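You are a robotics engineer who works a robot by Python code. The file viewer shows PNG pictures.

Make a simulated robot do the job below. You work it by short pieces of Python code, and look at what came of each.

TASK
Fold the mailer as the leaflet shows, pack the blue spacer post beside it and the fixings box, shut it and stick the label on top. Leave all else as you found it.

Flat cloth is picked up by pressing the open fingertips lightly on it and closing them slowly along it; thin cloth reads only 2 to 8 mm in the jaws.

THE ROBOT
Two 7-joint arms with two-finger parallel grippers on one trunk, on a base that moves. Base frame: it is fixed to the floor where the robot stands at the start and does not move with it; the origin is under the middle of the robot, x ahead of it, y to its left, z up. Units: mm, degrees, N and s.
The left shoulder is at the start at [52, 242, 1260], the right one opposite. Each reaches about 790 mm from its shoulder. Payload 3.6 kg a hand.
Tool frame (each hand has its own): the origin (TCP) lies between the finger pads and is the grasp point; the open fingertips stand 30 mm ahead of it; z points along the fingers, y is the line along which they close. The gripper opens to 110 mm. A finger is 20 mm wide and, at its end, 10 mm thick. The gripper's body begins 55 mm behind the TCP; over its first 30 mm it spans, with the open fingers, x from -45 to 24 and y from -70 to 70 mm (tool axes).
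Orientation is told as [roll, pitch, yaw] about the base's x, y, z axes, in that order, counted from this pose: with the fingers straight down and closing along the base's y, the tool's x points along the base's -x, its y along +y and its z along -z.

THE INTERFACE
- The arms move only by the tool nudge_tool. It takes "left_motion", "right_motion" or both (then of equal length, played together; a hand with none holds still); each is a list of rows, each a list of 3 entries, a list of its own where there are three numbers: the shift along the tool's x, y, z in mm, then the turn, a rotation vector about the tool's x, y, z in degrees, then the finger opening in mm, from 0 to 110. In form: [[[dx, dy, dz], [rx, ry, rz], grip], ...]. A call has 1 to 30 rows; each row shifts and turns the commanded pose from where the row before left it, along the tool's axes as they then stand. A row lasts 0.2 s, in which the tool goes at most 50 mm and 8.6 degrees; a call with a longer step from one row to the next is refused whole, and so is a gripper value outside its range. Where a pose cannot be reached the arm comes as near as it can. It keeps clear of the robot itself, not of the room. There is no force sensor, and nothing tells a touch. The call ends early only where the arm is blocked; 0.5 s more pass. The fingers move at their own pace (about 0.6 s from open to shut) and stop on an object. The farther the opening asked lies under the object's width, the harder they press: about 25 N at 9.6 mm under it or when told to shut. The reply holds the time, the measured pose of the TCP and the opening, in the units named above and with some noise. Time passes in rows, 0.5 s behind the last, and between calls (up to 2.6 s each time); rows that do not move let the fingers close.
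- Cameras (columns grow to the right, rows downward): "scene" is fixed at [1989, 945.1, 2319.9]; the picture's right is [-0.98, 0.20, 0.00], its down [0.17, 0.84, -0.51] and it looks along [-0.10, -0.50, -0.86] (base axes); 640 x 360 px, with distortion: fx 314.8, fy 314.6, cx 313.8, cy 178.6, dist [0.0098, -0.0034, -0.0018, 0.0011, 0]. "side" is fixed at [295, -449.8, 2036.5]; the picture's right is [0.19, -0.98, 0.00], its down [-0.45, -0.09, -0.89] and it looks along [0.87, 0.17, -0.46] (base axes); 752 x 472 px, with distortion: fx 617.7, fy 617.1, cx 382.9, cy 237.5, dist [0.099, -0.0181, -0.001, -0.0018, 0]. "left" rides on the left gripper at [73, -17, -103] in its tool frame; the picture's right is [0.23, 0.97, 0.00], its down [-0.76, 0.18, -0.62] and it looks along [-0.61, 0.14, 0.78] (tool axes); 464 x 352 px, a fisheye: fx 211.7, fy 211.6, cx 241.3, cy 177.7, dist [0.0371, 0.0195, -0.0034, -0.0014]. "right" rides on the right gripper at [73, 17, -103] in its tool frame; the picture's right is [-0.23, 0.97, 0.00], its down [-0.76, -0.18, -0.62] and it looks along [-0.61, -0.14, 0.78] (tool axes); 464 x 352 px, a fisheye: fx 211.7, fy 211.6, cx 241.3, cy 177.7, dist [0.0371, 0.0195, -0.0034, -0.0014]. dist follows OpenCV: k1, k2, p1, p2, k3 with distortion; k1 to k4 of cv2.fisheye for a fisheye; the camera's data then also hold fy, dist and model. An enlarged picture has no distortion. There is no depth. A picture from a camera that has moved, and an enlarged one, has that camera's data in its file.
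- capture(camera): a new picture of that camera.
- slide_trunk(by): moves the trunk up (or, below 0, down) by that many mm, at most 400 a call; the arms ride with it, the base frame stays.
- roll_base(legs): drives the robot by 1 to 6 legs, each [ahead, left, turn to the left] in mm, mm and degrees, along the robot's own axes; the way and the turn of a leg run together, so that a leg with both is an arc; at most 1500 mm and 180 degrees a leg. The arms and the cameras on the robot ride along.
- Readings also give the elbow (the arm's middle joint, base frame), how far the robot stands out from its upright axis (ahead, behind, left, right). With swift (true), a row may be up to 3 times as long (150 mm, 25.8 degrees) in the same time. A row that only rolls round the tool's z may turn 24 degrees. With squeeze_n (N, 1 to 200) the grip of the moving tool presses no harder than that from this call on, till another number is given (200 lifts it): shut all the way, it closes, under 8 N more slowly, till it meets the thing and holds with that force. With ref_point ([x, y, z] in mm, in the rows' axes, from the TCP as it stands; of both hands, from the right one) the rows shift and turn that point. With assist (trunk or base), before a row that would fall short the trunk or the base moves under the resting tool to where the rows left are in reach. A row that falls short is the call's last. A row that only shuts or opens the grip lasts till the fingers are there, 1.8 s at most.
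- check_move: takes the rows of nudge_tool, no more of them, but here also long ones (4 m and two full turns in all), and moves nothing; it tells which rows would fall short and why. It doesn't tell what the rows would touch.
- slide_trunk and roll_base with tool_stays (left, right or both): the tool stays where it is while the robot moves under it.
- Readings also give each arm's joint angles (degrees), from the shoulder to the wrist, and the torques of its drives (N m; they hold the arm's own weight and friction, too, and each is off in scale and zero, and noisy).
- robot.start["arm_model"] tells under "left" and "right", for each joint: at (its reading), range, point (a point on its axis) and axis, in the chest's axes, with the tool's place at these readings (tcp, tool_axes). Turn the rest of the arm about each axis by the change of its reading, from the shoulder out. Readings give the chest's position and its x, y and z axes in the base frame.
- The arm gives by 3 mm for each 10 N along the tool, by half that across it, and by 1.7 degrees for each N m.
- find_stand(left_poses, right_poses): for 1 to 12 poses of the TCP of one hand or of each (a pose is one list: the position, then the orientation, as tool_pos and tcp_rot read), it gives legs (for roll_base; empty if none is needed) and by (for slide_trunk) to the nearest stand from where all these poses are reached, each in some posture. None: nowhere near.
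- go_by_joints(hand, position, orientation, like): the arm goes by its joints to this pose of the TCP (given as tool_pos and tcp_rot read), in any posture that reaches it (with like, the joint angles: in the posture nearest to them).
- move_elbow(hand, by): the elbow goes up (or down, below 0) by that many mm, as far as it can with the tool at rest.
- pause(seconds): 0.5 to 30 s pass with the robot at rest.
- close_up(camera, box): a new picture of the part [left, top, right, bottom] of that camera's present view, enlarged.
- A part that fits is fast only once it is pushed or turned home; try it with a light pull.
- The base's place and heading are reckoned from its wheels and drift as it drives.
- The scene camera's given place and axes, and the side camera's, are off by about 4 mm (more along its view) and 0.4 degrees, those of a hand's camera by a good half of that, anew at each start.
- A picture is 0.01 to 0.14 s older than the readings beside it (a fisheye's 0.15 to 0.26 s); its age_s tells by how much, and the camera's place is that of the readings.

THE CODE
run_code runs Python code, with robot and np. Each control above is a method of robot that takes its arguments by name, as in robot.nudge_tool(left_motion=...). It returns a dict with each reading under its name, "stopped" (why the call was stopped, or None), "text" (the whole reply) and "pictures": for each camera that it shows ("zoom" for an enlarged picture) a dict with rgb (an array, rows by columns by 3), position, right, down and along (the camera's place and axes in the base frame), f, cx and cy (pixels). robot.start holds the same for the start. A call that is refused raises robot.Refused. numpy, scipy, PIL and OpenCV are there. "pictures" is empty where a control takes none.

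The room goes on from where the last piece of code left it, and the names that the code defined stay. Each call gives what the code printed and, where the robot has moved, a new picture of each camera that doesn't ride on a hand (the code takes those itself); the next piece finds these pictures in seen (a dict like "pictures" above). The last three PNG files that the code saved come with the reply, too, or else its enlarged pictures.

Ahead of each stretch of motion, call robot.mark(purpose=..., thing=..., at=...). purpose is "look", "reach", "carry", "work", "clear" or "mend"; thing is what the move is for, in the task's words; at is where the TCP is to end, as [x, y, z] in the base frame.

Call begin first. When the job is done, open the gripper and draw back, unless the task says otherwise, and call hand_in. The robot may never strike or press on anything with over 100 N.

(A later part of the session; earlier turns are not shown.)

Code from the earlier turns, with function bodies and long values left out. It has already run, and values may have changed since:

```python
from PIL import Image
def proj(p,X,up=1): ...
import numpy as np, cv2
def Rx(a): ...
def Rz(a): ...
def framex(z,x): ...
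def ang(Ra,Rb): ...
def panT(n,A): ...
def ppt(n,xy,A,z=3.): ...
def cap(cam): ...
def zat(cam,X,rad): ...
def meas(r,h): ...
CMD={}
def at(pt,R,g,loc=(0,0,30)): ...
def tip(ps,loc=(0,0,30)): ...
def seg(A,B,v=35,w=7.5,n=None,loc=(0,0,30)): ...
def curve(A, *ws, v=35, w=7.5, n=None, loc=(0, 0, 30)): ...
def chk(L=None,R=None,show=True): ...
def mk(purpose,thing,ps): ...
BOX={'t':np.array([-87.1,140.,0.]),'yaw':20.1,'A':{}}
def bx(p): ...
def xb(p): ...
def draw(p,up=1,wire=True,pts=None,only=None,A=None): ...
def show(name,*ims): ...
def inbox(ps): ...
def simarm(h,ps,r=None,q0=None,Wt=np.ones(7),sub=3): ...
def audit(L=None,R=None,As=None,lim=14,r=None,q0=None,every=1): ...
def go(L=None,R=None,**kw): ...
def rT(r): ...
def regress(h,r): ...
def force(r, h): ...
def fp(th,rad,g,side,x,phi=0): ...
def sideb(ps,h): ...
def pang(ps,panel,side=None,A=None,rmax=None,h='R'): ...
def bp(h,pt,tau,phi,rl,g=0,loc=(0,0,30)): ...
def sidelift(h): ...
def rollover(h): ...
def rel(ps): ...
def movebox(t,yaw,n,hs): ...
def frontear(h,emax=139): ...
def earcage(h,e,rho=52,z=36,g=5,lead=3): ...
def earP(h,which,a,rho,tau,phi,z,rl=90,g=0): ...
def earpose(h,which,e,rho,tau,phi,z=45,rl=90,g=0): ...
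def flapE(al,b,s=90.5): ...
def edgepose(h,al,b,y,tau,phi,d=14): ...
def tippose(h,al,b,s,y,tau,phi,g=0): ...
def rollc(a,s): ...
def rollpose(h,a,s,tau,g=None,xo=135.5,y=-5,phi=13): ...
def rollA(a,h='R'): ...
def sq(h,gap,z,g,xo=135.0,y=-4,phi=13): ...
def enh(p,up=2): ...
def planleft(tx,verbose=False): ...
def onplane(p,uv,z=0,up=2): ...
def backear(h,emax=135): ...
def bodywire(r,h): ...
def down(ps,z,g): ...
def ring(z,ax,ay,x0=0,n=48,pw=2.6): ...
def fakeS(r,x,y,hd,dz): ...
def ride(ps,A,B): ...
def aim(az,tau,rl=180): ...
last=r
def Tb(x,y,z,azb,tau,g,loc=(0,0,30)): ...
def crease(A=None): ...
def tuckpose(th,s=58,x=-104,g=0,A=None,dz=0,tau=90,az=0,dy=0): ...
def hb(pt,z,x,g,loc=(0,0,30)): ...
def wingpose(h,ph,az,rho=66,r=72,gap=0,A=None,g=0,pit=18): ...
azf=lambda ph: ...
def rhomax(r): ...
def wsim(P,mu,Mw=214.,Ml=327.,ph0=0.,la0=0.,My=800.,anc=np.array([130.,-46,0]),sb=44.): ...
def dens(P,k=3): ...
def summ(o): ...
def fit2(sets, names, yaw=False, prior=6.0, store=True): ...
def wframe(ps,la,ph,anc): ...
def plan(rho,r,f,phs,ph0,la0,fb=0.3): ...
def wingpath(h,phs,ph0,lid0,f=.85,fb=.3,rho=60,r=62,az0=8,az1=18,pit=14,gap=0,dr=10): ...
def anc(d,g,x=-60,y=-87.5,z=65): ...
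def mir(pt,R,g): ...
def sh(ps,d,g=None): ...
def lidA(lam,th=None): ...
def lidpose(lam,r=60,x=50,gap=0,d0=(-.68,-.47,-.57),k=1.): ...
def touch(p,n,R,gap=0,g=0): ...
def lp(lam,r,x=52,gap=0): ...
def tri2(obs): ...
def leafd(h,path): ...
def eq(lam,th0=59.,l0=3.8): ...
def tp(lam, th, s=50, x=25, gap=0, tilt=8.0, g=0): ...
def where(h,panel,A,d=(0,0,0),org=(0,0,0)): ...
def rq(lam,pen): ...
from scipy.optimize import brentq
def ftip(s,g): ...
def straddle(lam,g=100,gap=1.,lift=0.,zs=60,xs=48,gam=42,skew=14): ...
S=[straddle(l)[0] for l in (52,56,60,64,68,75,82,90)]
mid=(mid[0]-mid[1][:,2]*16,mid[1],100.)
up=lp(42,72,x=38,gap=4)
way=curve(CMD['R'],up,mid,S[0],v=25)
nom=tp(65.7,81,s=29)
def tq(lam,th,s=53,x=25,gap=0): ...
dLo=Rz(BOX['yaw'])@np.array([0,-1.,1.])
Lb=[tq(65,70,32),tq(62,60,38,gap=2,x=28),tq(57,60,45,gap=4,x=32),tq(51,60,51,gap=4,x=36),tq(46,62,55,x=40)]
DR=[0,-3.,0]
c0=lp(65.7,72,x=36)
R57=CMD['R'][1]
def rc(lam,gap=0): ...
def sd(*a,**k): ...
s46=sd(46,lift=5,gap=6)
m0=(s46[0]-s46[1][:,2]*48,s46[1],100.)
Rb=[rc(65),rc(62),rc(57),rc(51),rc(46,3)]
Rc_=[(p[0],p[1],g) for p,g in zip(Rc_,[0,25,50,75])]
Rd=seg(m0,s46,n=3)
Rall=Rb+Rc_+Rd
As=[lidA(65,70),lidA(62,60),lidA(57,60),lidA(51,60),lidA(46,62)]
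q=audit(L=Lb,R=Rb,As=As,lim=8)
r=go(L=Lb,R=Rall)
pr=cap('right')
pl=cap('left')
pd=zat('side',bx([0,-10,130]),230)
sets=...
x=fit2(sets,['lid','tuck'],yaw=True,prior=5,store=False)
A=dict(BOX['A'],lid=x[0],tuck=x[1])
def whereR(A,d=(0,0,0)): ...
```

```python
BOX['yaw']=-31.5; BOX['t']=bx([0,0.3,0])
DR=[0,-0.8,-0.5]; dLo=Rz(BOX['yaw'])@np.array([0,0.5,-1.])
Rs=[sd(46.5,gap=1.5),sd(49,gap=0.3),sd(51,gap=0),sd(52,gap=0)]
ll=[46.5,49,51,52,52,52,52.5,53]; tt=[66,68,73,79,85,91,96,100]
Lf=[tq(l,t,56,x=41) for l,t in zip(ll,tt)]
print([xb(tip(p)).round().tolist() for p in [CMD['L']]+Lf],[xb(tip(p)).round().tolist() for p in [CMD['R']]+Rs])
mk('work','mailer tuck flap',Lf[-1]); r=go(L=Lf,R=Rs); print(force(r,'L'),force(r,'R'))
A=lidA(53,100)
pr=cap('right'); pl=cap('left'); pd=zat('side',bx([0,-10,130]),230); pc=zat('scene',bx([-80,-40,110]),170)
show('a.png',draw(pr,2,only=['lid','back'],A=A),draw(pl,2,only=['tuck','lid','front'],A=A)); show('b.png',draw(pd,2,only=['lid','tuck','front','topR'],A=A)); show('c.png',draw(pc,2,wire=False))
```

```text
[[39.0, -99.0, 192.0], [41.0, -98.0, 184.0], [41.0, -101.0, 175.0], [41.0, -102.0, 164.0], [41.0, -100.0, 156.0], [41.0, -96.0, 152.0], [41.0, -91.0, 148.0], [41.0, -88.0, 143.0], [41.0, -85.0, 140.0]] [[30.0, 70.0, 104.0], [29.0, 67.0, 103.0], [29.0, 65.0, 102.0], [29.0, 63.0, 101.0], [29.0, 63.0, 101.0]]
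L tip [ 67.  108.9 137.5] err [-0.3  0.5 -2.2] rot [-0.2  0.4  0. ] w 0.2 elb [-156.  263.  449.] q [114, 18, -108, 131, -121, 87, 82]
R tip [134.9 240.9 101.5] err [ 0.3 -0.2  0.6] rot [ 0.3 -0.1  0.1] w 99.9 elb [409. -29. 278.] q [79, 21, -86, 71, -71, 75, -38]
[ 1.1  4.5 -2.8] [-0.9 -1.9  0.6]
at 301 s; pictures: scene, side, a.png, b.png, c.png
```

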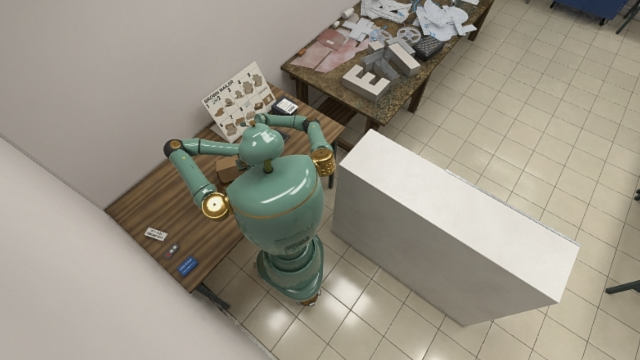

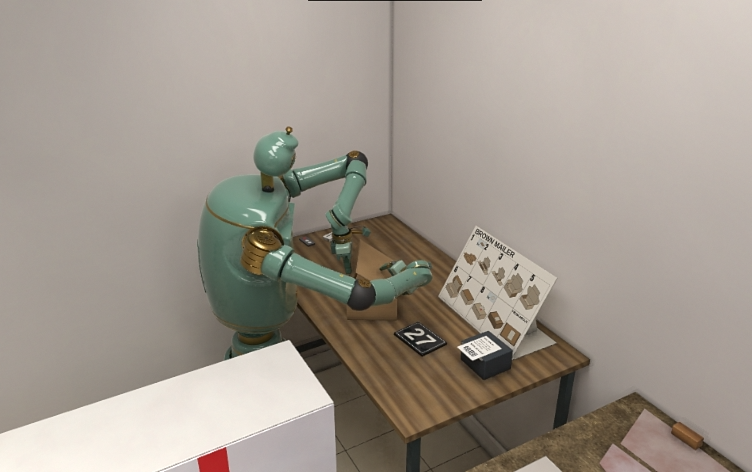

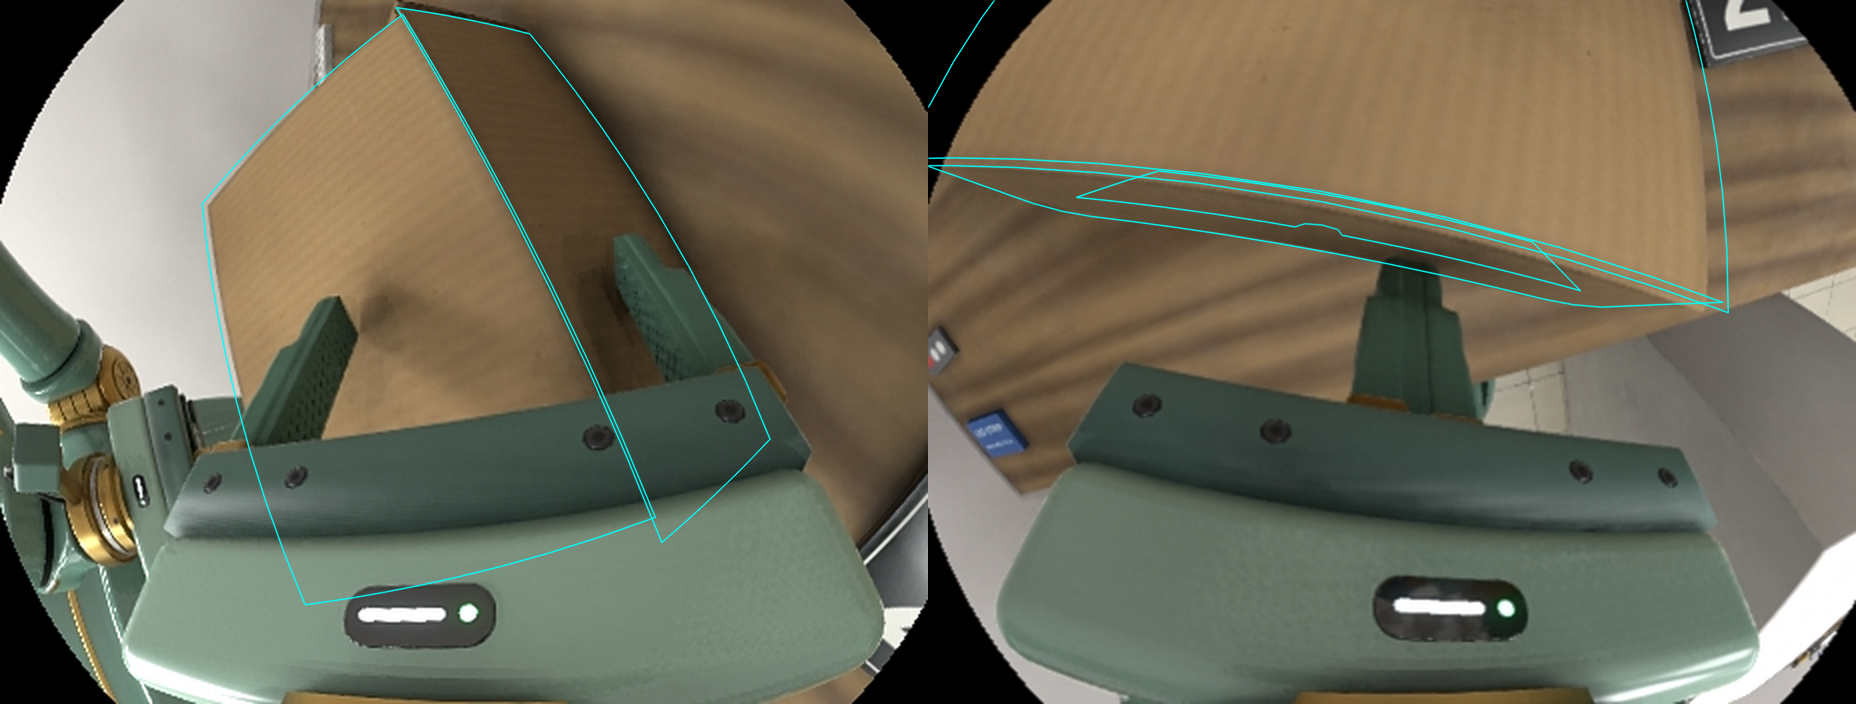

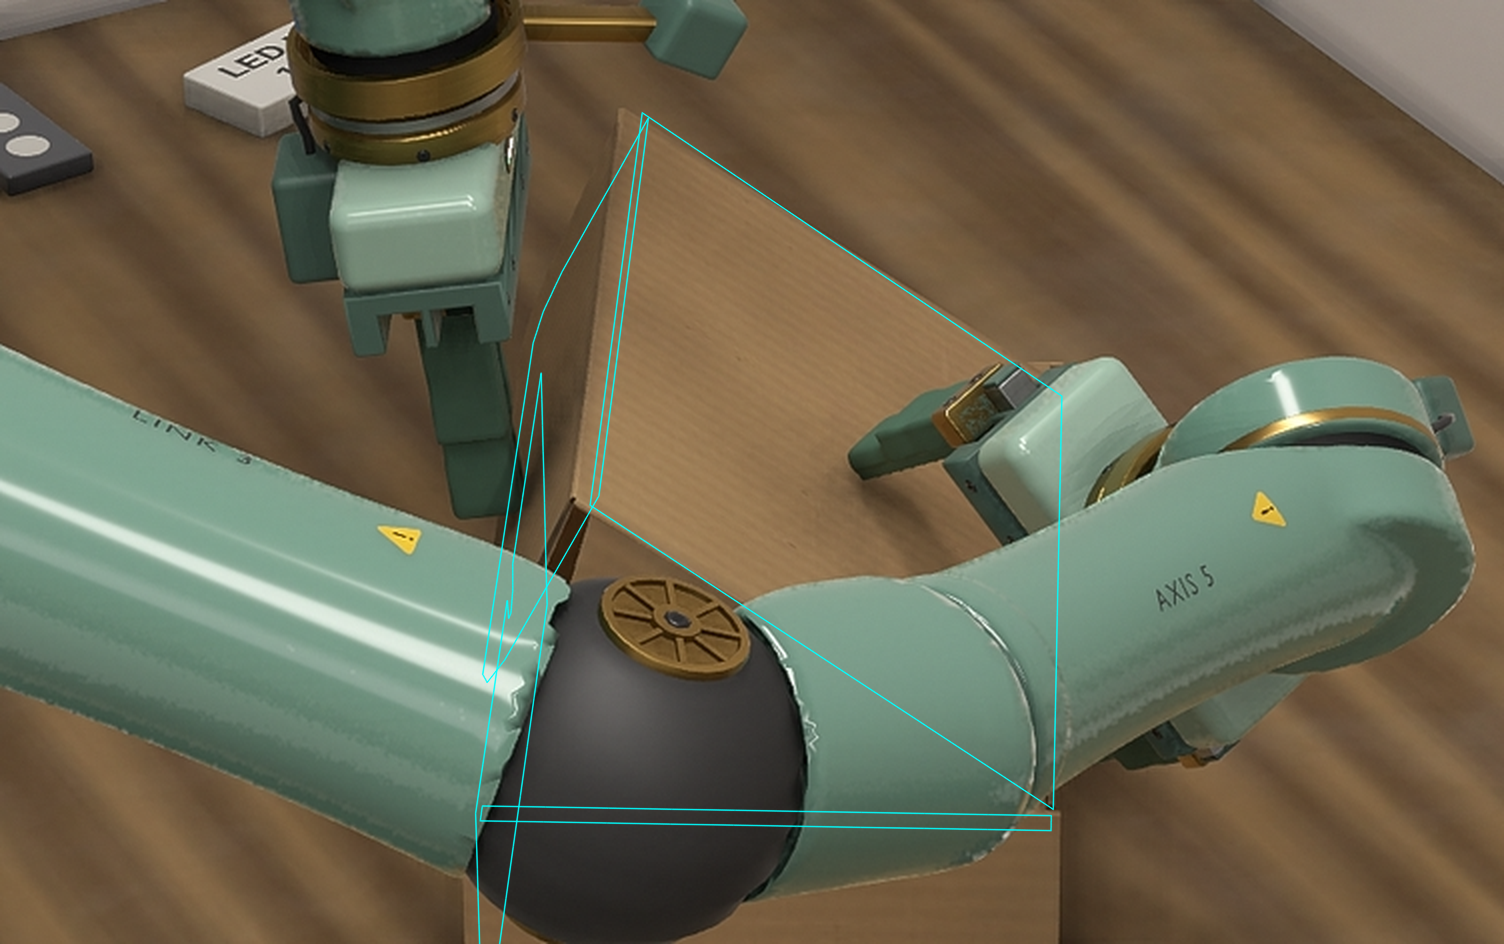

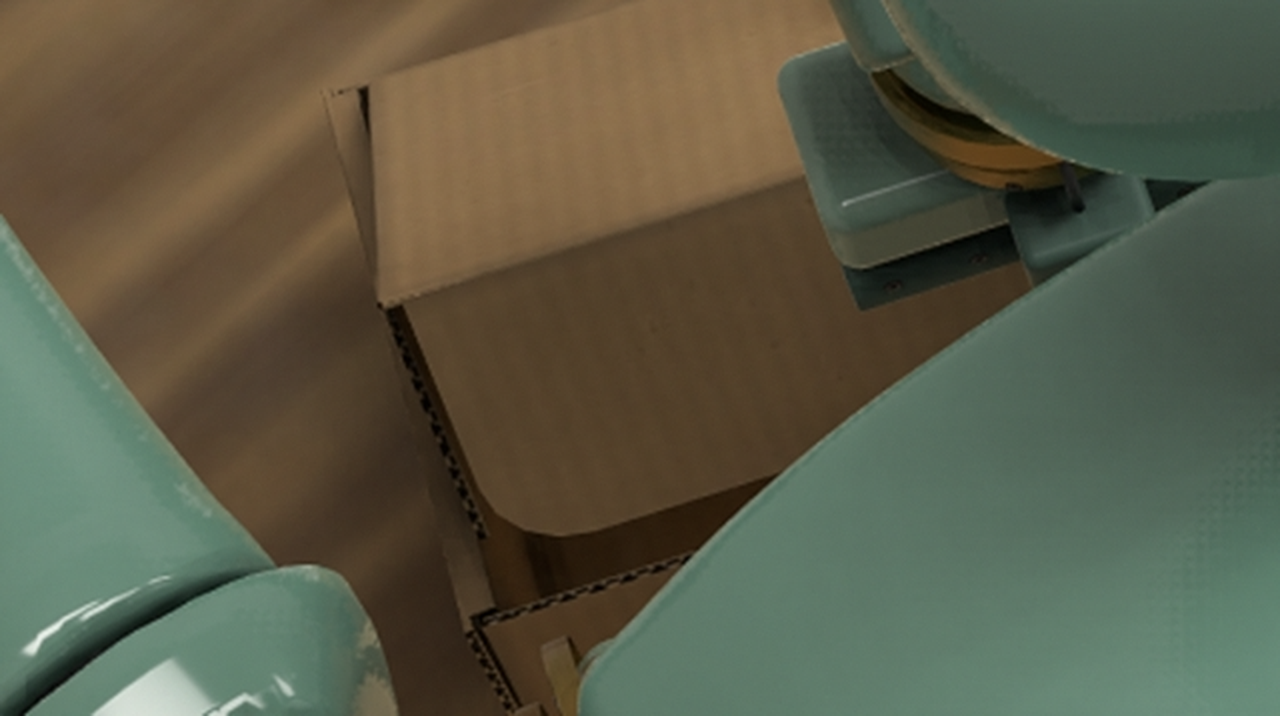

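```python
BOX['A'].update(lid=54,tuck=102)
pz=zat('side',bx([-60,-75,140]),90)
show('a.png',enh(pz,2))
sets=[(pl,2,[('lid',(122.5,344.7),(776,313),0)]),
(pr,2,[('back',(-131,87),(530,28),0),('back',(-131,175.8),(397,6),0),('lid',(-122.5,344.7),(208,207),0)]),
(pd,2,[('lid',(122.5,344.7),(574,498),0),('lid',(-122.5,344.7),(621,109),0),('sideR',(221.5,88.3),(1060,813),0),('back',(131,175.8),(1049,795),1.5)]),
(pc,2,[('lid',(-122.5,344.7),(380,305),0),('lid',(-122.5,175.8),(368,88),0),('front',(-131,-175.3),(473,621)),('tuck',(-98,426.3),(572,535),0),('tuck',(-118,406),(478,487),0),('wingL',(-202.2,311),(484,539))])]
x=fit2(sets,['lid','tuck','back'],yaw=True,prior=6,store=False)
A=dict(BOX['A'],lid=x[0],tuck=x[1],back=x[2]); print(where('L','tuck',A,x[3:6],(0,344.7,0))); whereR(A,x[6:9])
def tipgap(A):
    H=ppt('back',(0,175.8),A,1.5); T=ppt('tuck',(0,426.3),A,0); W=ppt('front',(0,-175.3),A,3)
    return T.round(1),round(float(np.linalg.norm(W-H)-np.linalg.norm(T-H)),1)
print(tipgap(A),[(t,tipgap(dict(A,tuck=t))[1]) for t in(100,102,104,106,108)])
```

```text
{'lid': 52.9, 'tuck': 106.3, 'back': 92.3} shifts [[-2.9, -0.5, -2.7], [-1.2, 0.2, -0.7], [-5.8, -1.7, 2.4], [-7.3, 1.9, -4.8]] dyaw 0.39
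res [ 0.1  0.  -0.5 -0.1 -0.5  0.6  1.  -0.6 -0.4 -0.1 -0.5 -0.2  0.  -0.1 -0.1 -0.3  0.2 -1.   0.8 -0.9 -0.8  2.3 -1.  -0.3  0.4 -0.7  0.3 -1.2 -1.8
  0.5  0.2  2.1 -1.8 -0.3  1.8 -0.1  1.1 -1.2  0.3 -0.8]
[[ 34.8  55.5 -20. ]
 [ 51.8  55.6 -19.9]
 [ 34.8  48.   -4.7]
 [ 51.8  48.1  -4.7]]
front [24.7 74.7 -6.9] rear [49.4 88.2 60.9]
(array([  0. , -82.6, 109.5]), 1.8) [(100, -6.9), (102, -4.1), (104, -1.4), (106, 1.4), (108, 4.1)]
at 301 s; pictures: a.png
```

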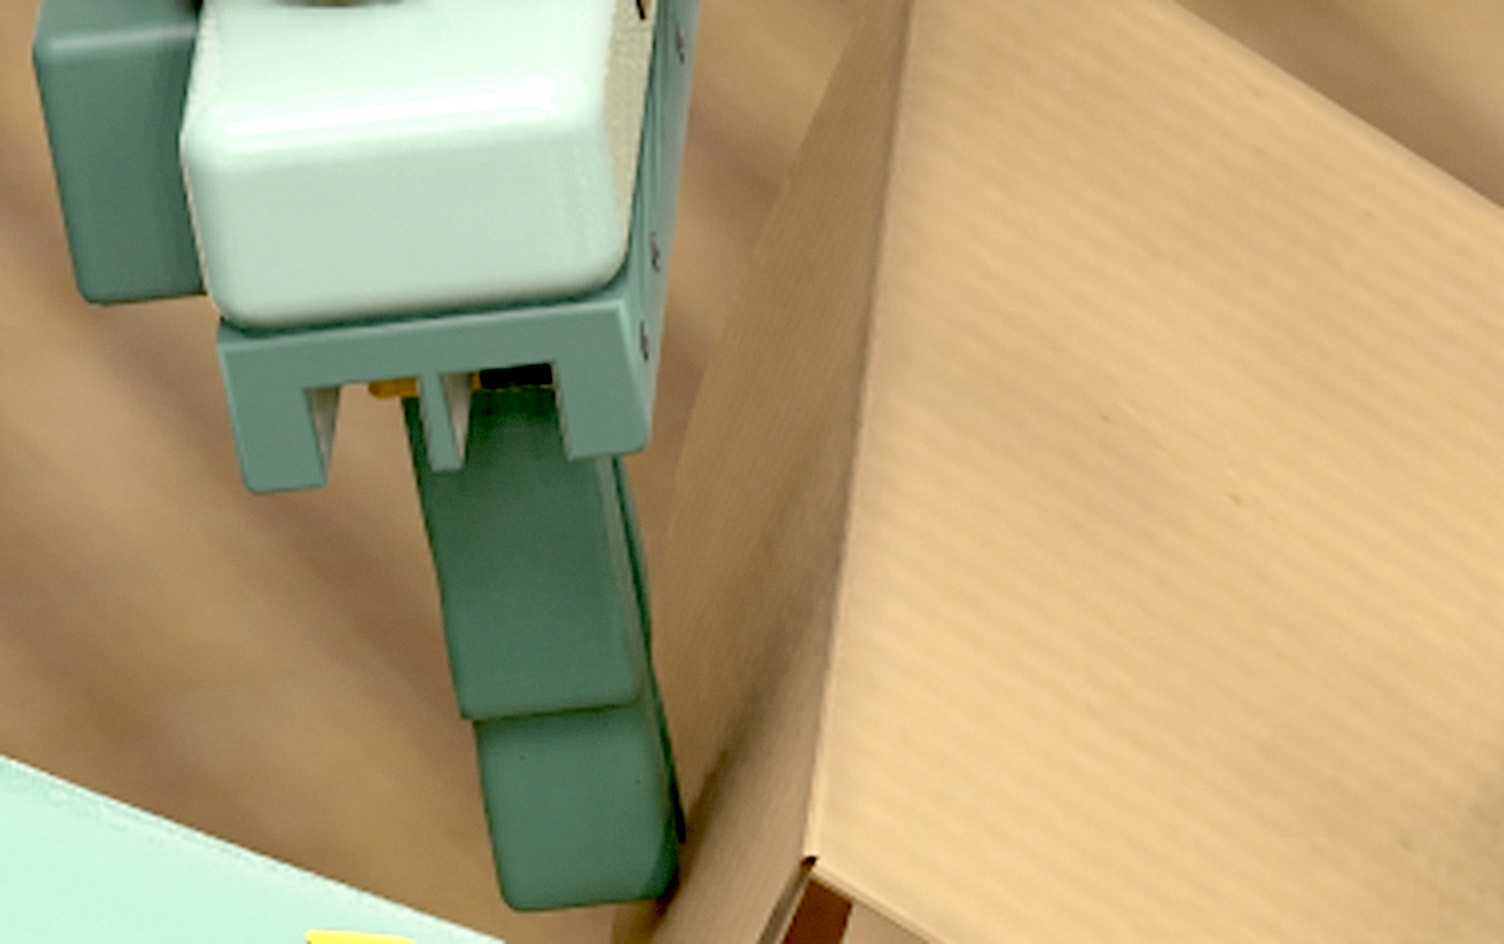

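```python
im=enh(pz,2).copy(); d=x[9:12]
for th,col in((100,(255,0,0)),(104,(0,160,0)),(108,(0,0,255))):
    A=dict(BOX['A'],lid=x[0],tuck=th,back=x[2]); o=[(-118,344.7),(-118,406),(-112,420.5),(-98,426.3),(98,426.3),(112,420.5),(118,406),(118,344.7)]
    X=np.array([BOX['t']+Rz(BOX['yaw']+x[-1])@(ppt('tuck',p,A,0)+d) for p in o]); uv=proj(pz,X,2)
    cv2.polylines(im,[(uv*8).astype(np.int32)],False,col,1,cv2.LINE_AA,3)
X=np.array([BOX['t']+Rz(BOX['yaw']+x[-1])@(ppt('front',p,A,3)+d) for p in [(-131,-175.3),(131,-175.3)]]); cv2.polylines(im,[(proj(pz,X,2)*8).astype(np.int32)],False,(0,255,255),1,cv2.LINE_AA,3)
show('a.png',np.array(Image.fromarray(im[:, 480:1000]).resize((780,1416),Image.LANCZOS)))
```

```text
at 301 s; pictures: a.png
```

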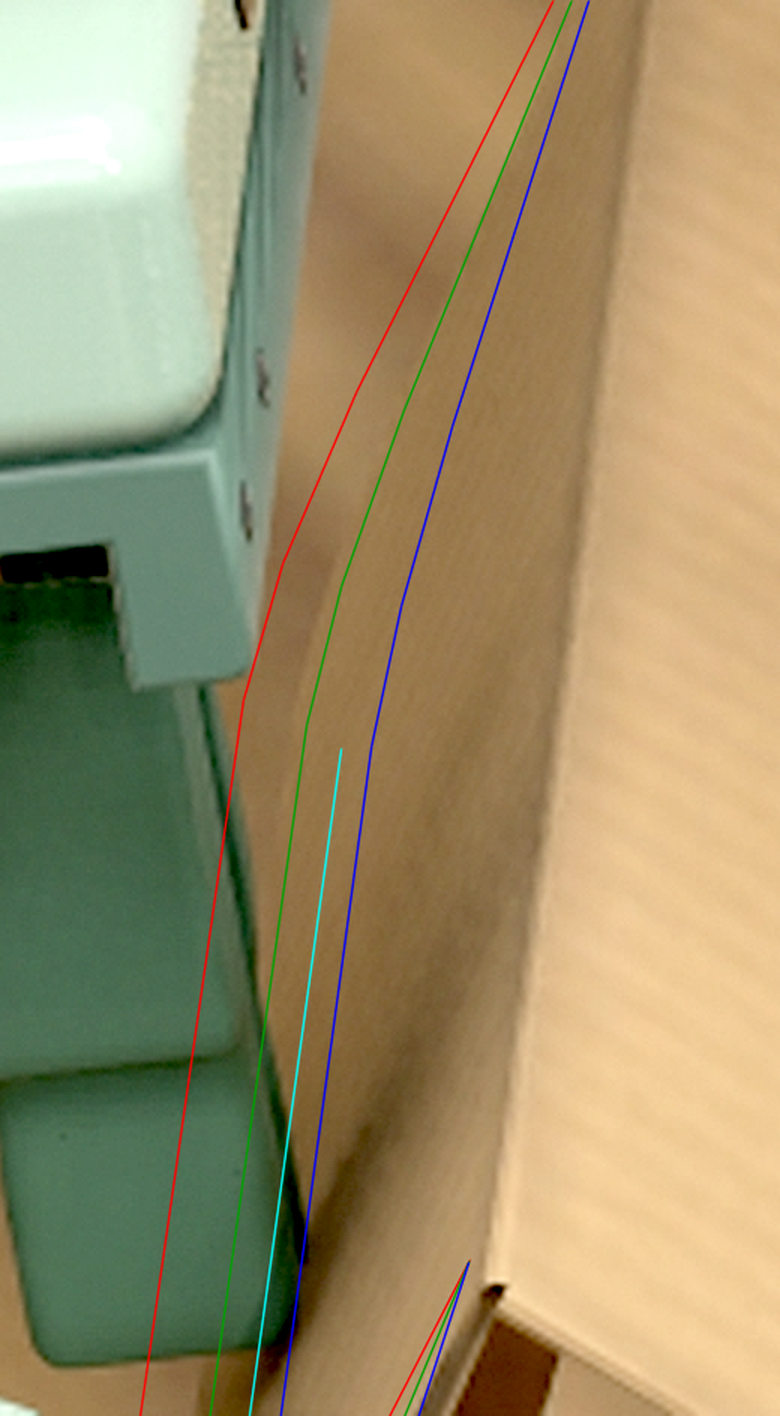

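```python
BOX['A'].update(back=92.3,lid=52.9,tuck=103.3)
nom=tp(55.2,103.3,s=48,x=41); dLo=CMD['L'][0]-nom[0]; print(Rz(-BOX['yaw'])@dLo)
R52=CMD['R']; dRo=R52[0]-straddle(52,gap=0)[0][0]; print(Rz(-BOX['yaw'])@dRo,ang(R52[1],straddle(52,gap=0)[0][1]))
def sr(l): p=straddle(l,gap=0)[0]; return (p[0]+dRo,p[1],p[2])
Lf=[tq(l,t,48,x=41) for l,t in [(56,105.5),(57.3,107),(58.7,107.8)]]; Rs=[sr(54),sr(56.5),sr(58)]
print([xb(tip(p)).round(1).tolist() for p in [CMD['L']]+Lf])
mk('work','mailer tuck flap',Lf[-1]); r=go(L=Lf,R=Rs); print(force(r,'L'),force(r,'R'))
A=lidA(58.7,107.5)
pz=zat('side',bx([-60,-75,130]),90); pd=zat('side',bx([0,-10,130]),230); pc=zat('scene',bx([-80,-40,110]),170); pl=cap('left')
show('a.png',enh(pz,2)); show('b.png',draw(pd,1.3,only=['lid','tuck','front','topR'],A=A),draw(pl,1.7,only=['tuck','lid','front'],A=A)); show('c.png',draw(pc,2,wire=False))
```

```text
[-0.  -1.4 -0.7]
[ 0.   0.8 -0.4] 0.27682928261802175
[[41.0, -85.2, 139.7], [41.0, -84.3, 136.8], [41.0, -84.2, 132.7], [41.0, -84.6, 128.7]]
L tip [ 67.8 108.8 126.8] err [ 0.1 -0.1 -1.9] rot [-0.3  0.3  0.1] w 0.2 elb [-152.  263.  443.] q [113, 17, -109, 130, -123, 86, 83]
R tip [133.6 239.1 100.8] err [0.8 0.9 1.9] rot [0.1 0.4 0.3] w 99.9 elb [414. -40. 278.] q [79, 23, -86, 76, -73, 70, -36]
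[ 1.2  3.  -3.7] [-2.7 -0.4 -2.4]
at 302 s; pictures: scene, side, a.png, b.png, c.png
```

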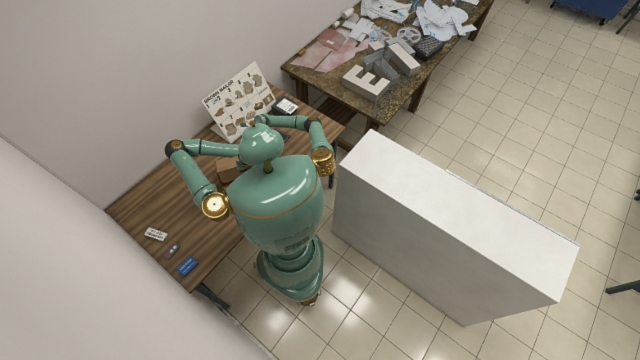

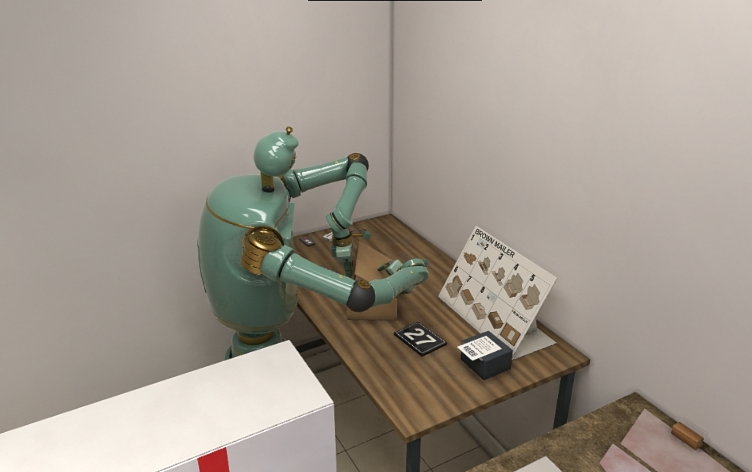

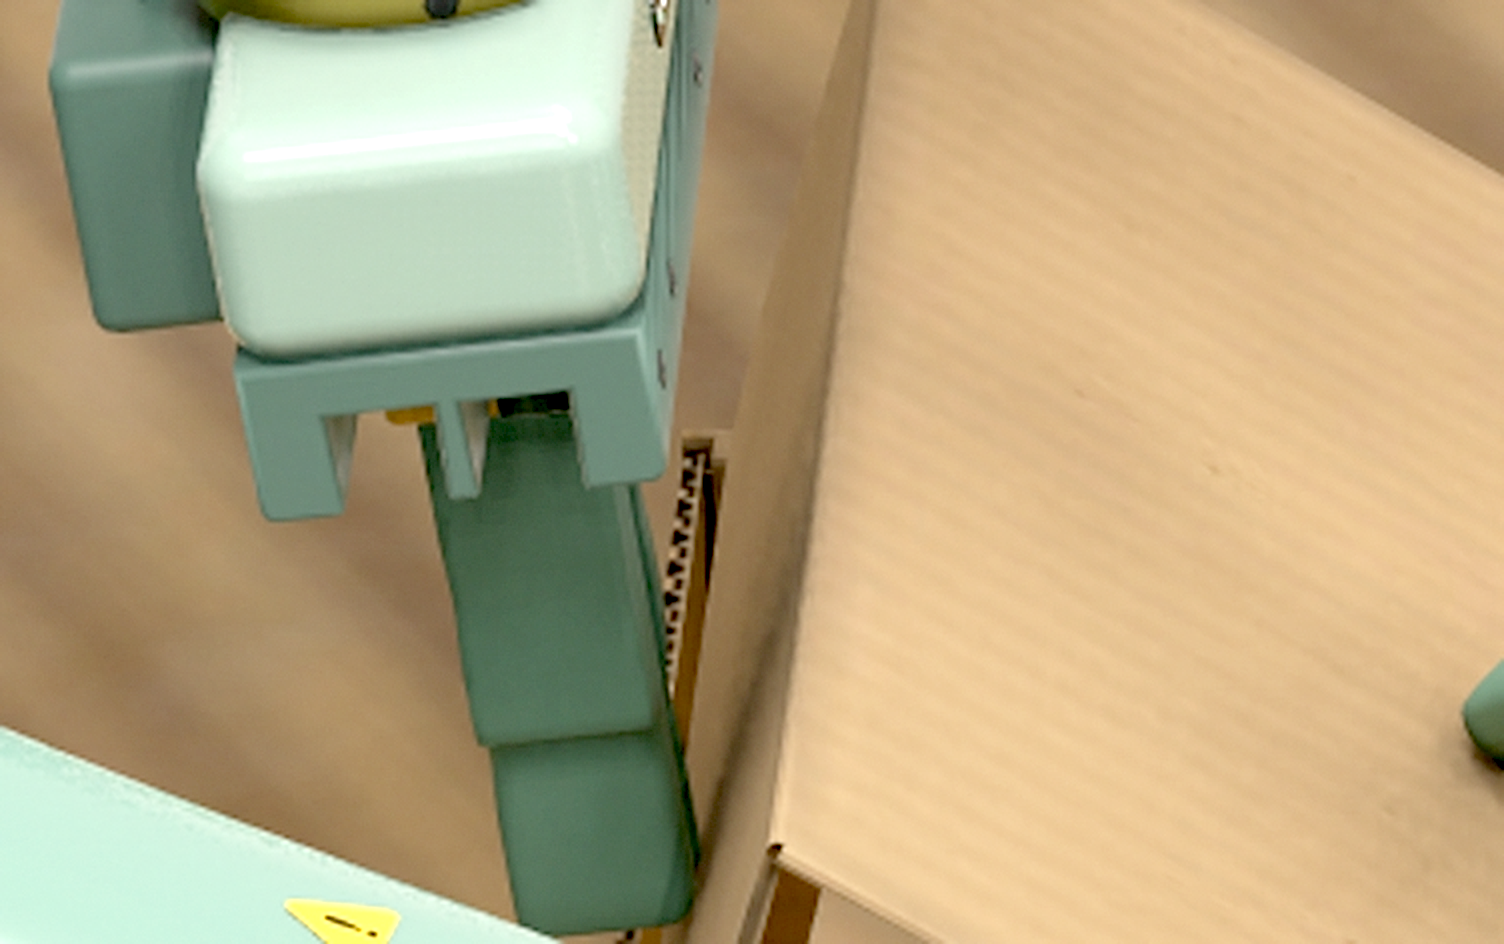

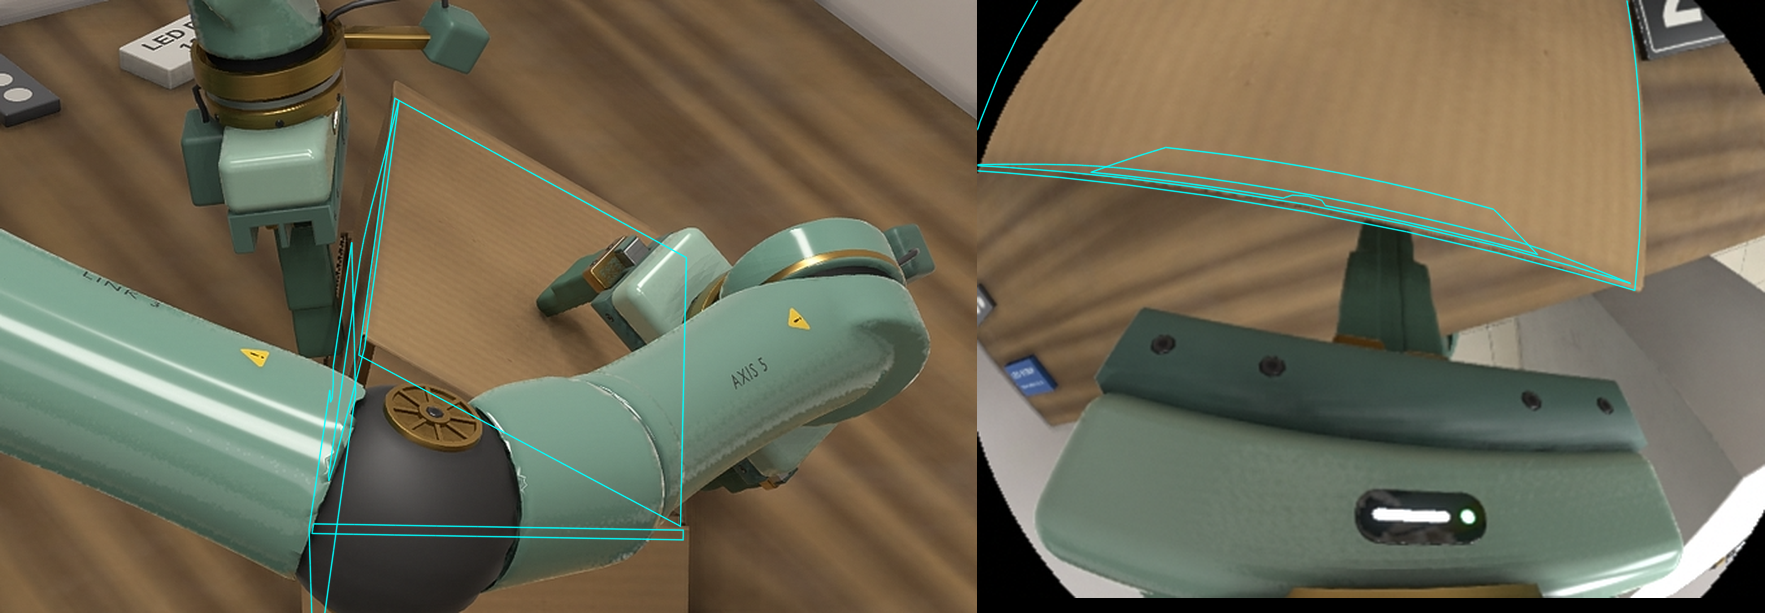

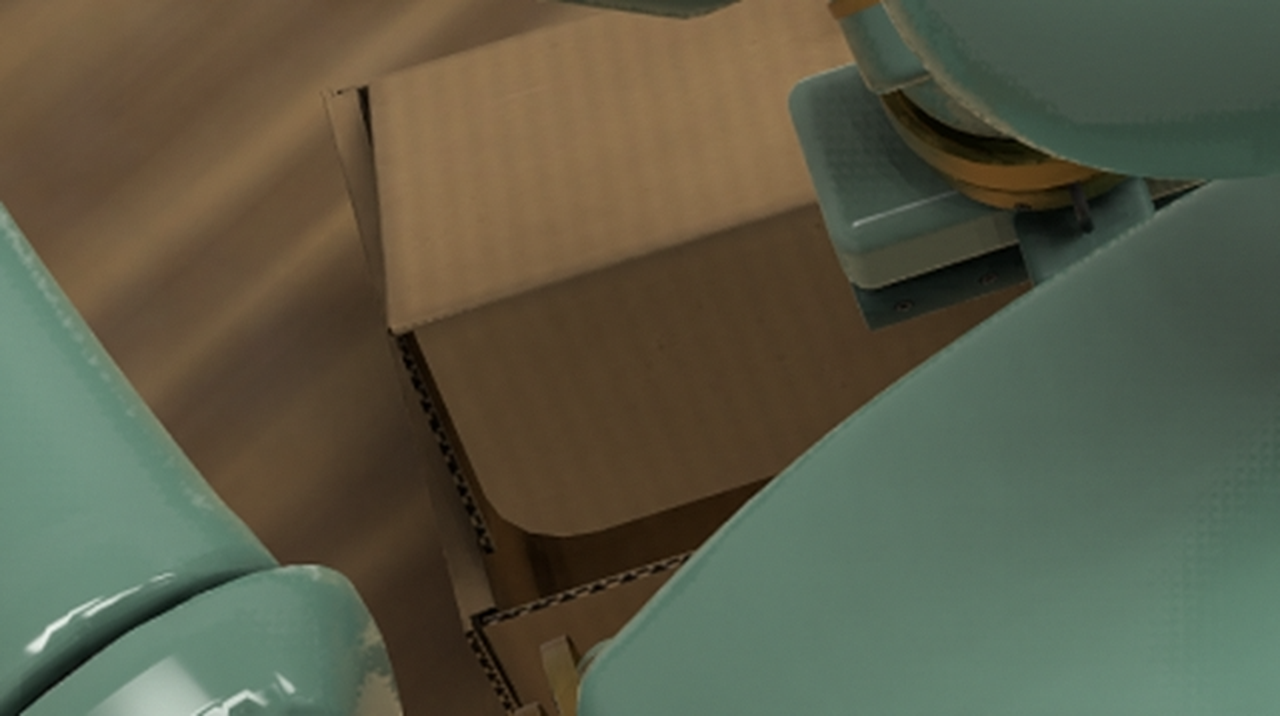

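```python
Lf=[tq(l,t,48,x=41) for l,t in [(60.5,108),(62.5,108),(64.5,107.8),(66.5,107.3)]]; Rs=[sr(l) for l in (60,62,64,66)]
print([xb(tip(p)).round(1).tolist() for p in [CMD['L']]+Lf])
mk('work','mailer lid',Lf[-1]); r=go(L=Lf,R=Rs); print(force(r,'L'),force(r,'R'))
A=lidA(66,107)
pz=zat('side',bx([-60,-75,120]),90); pd=zat('side',bx([0,-10,130]),230); pc=zat('scene',bx([-80,-40,110]),170); pl=cap('left')
show('a.png',enh(pz,2)); show('b.png',draw(pd,1.3,only=['lid','tuck','front','topR'],A=A),draw(pl,1.7,only=['tuck','lid','front'],A=A)); show('c.png',draw(pc,2,wire=False))
```

```text
[[41.0, -84.6, 128.7], [41.0, -85.7, 123.6], [41.0, -86.9, 118.0], [41.0, -88.0, 112.4], [41.0, -89.2, 106.9]]
L tip [ 66.9 104.1 104.3] err [ 1.6 -0.9 -2.6] rot [-0.2  0.4  0. ] w 0.2 elb [-144.  262.  428.] q [110, 16, -112, 130, -127, 85, 86]
R tip [131.  234.9  96.7] err [0.5 0.1 1.4] rot [ 0.2  0.4 -0.1] w 100.0 elb [426. -50. 281.] q [79, 25, -87, 82, -77, 63, -32]
[ 1.3  3.4 -3.7] [-2.4 -1.2 -2.6]
at 304 s; pictures: scene, side, a.png, b.png, c.png
```

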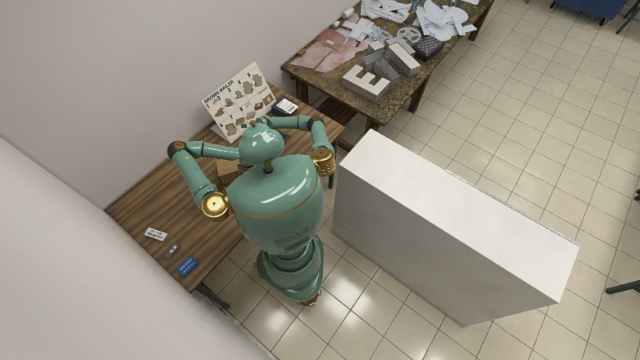

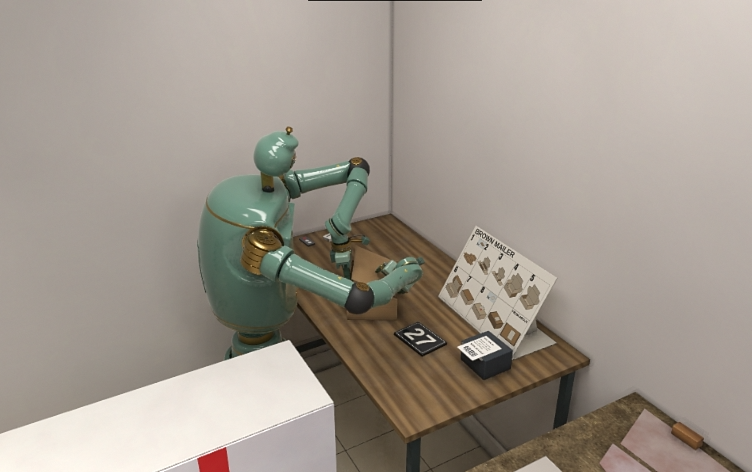

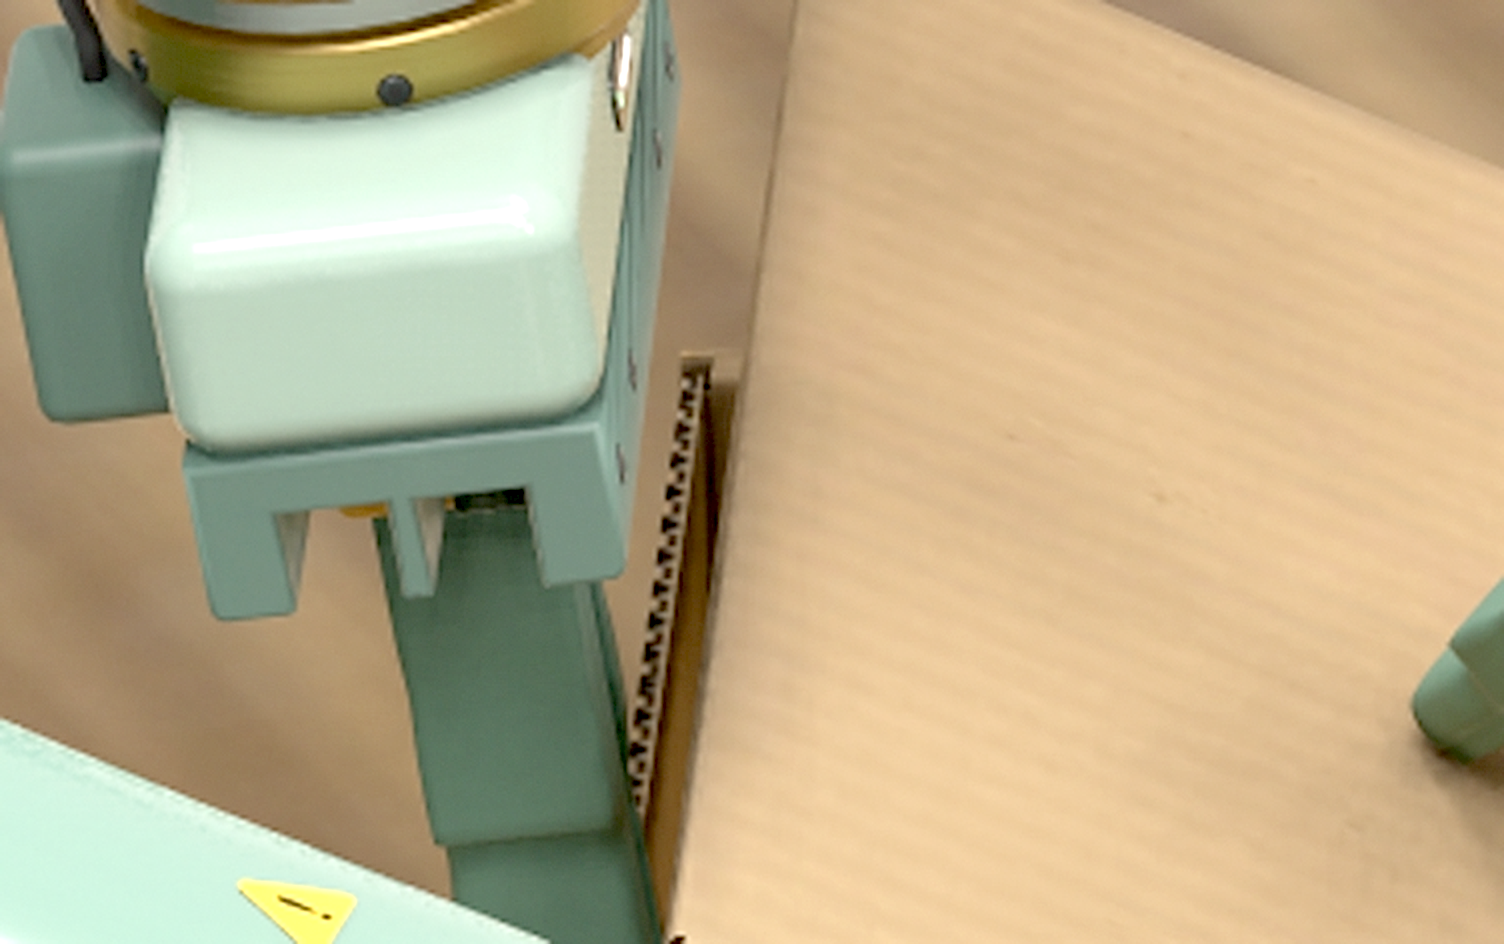

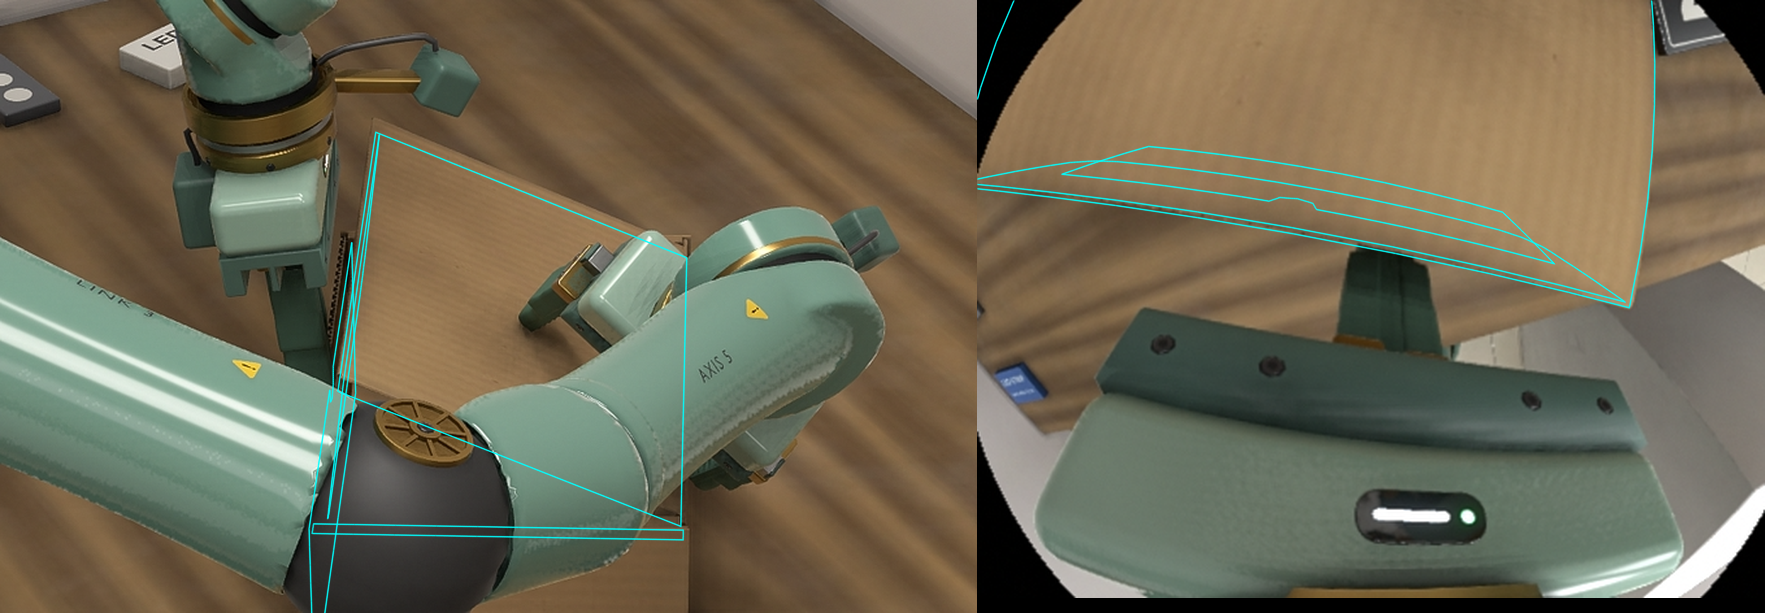

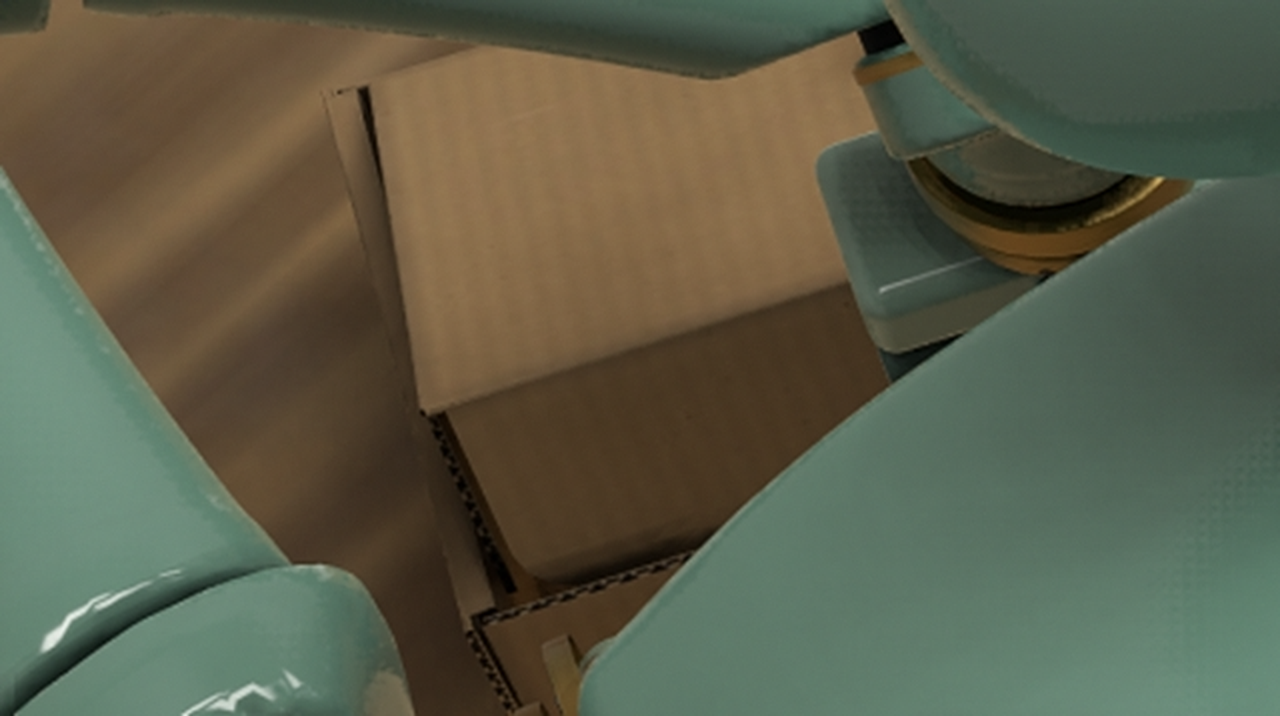

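```python
def rotH(ps,da):
    H=bx(ppt('back',(0,175.8),BOX['A'],1.5)); Q=Rz(BOX['yaw'])@Rx(da)@Rz(-BOX['yaw'])
    return (H+Q@(ps[0]-H),Q@ps[1],ps[2])
R66=CMD['R']; L0=CMD['L']
Lw=[sh(L0,[0,-6,1]),sh(L0,[0,-14,6]),sh(L0,[-3,-19,20]),sh(L0,[-8,-20,36])]
das=[0.5,1.5,5,9,13,17,20,23,25,26.5]; Rs=[rotH(R66,d) for d in das]
q=audit(L=Lw,R=Rs,As=[lidA(65.5+d,100) for d in das],lim=12)
mk('work','mailer lid',Rs[-1]); r=go(L=Lw,R=Rs); print(force(r,'L'),force(r,'R'))
A=lidA(90,90)
pd=zat('side',bx([0,-10,90]),230); pc=zat('scene',bx([-60,-20,90]),170); pl=cap('left'); pr=cap('right')
show('a.png',draw(pd,2,wire=False)); show('b.png',draw(pr,1.7,only=['lid','back'],A=A),draw(pl,1.7,only=['lid','front'],A=A)); show('c.png',draw(pc,2,wire=False))
```

```text
10 rows; near: L fing-tuck 1@0, R fing-back 0@0, R fing-lid 0@0
  L q end [115, 18, -107, 136, -123, 88, 87] margin [55, 39, 36, 8, 37, 76, 84] min|j6| 85 maxdq 2 err 0.0 0.0 elb [-159.  263.  452.]
  R q end [82, 31, -94, 100, -103, 41, -13] margin [88, 48, 53, 44, 61, 101, 140] min|j6| 41 maxdq 3 err 0.0 0.0 elb [446. -68. 293.]
L tip [ 50.   91.7 140.4] err [ 2.  -0.5 -2.5] rot [-0.   0.4  0. ] w 0.2 elb [-155.  260.  455.] q [116, 18, -108, 136, -122, 88, 87]
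R tip [129.8 235.4  84.2] err [-1.1  0.2  2. ] rot [-0.3  0.4 -0. ] w 99.8 elb [448. -66. 299.] q [83, 30, -95, 100, -101, 40, -12]
[-0.2  0.7 -1.7] [ 1.8 -1.  -2.3]
at 306 s; pictures: scene, side, a.png, b.png, c.png
```

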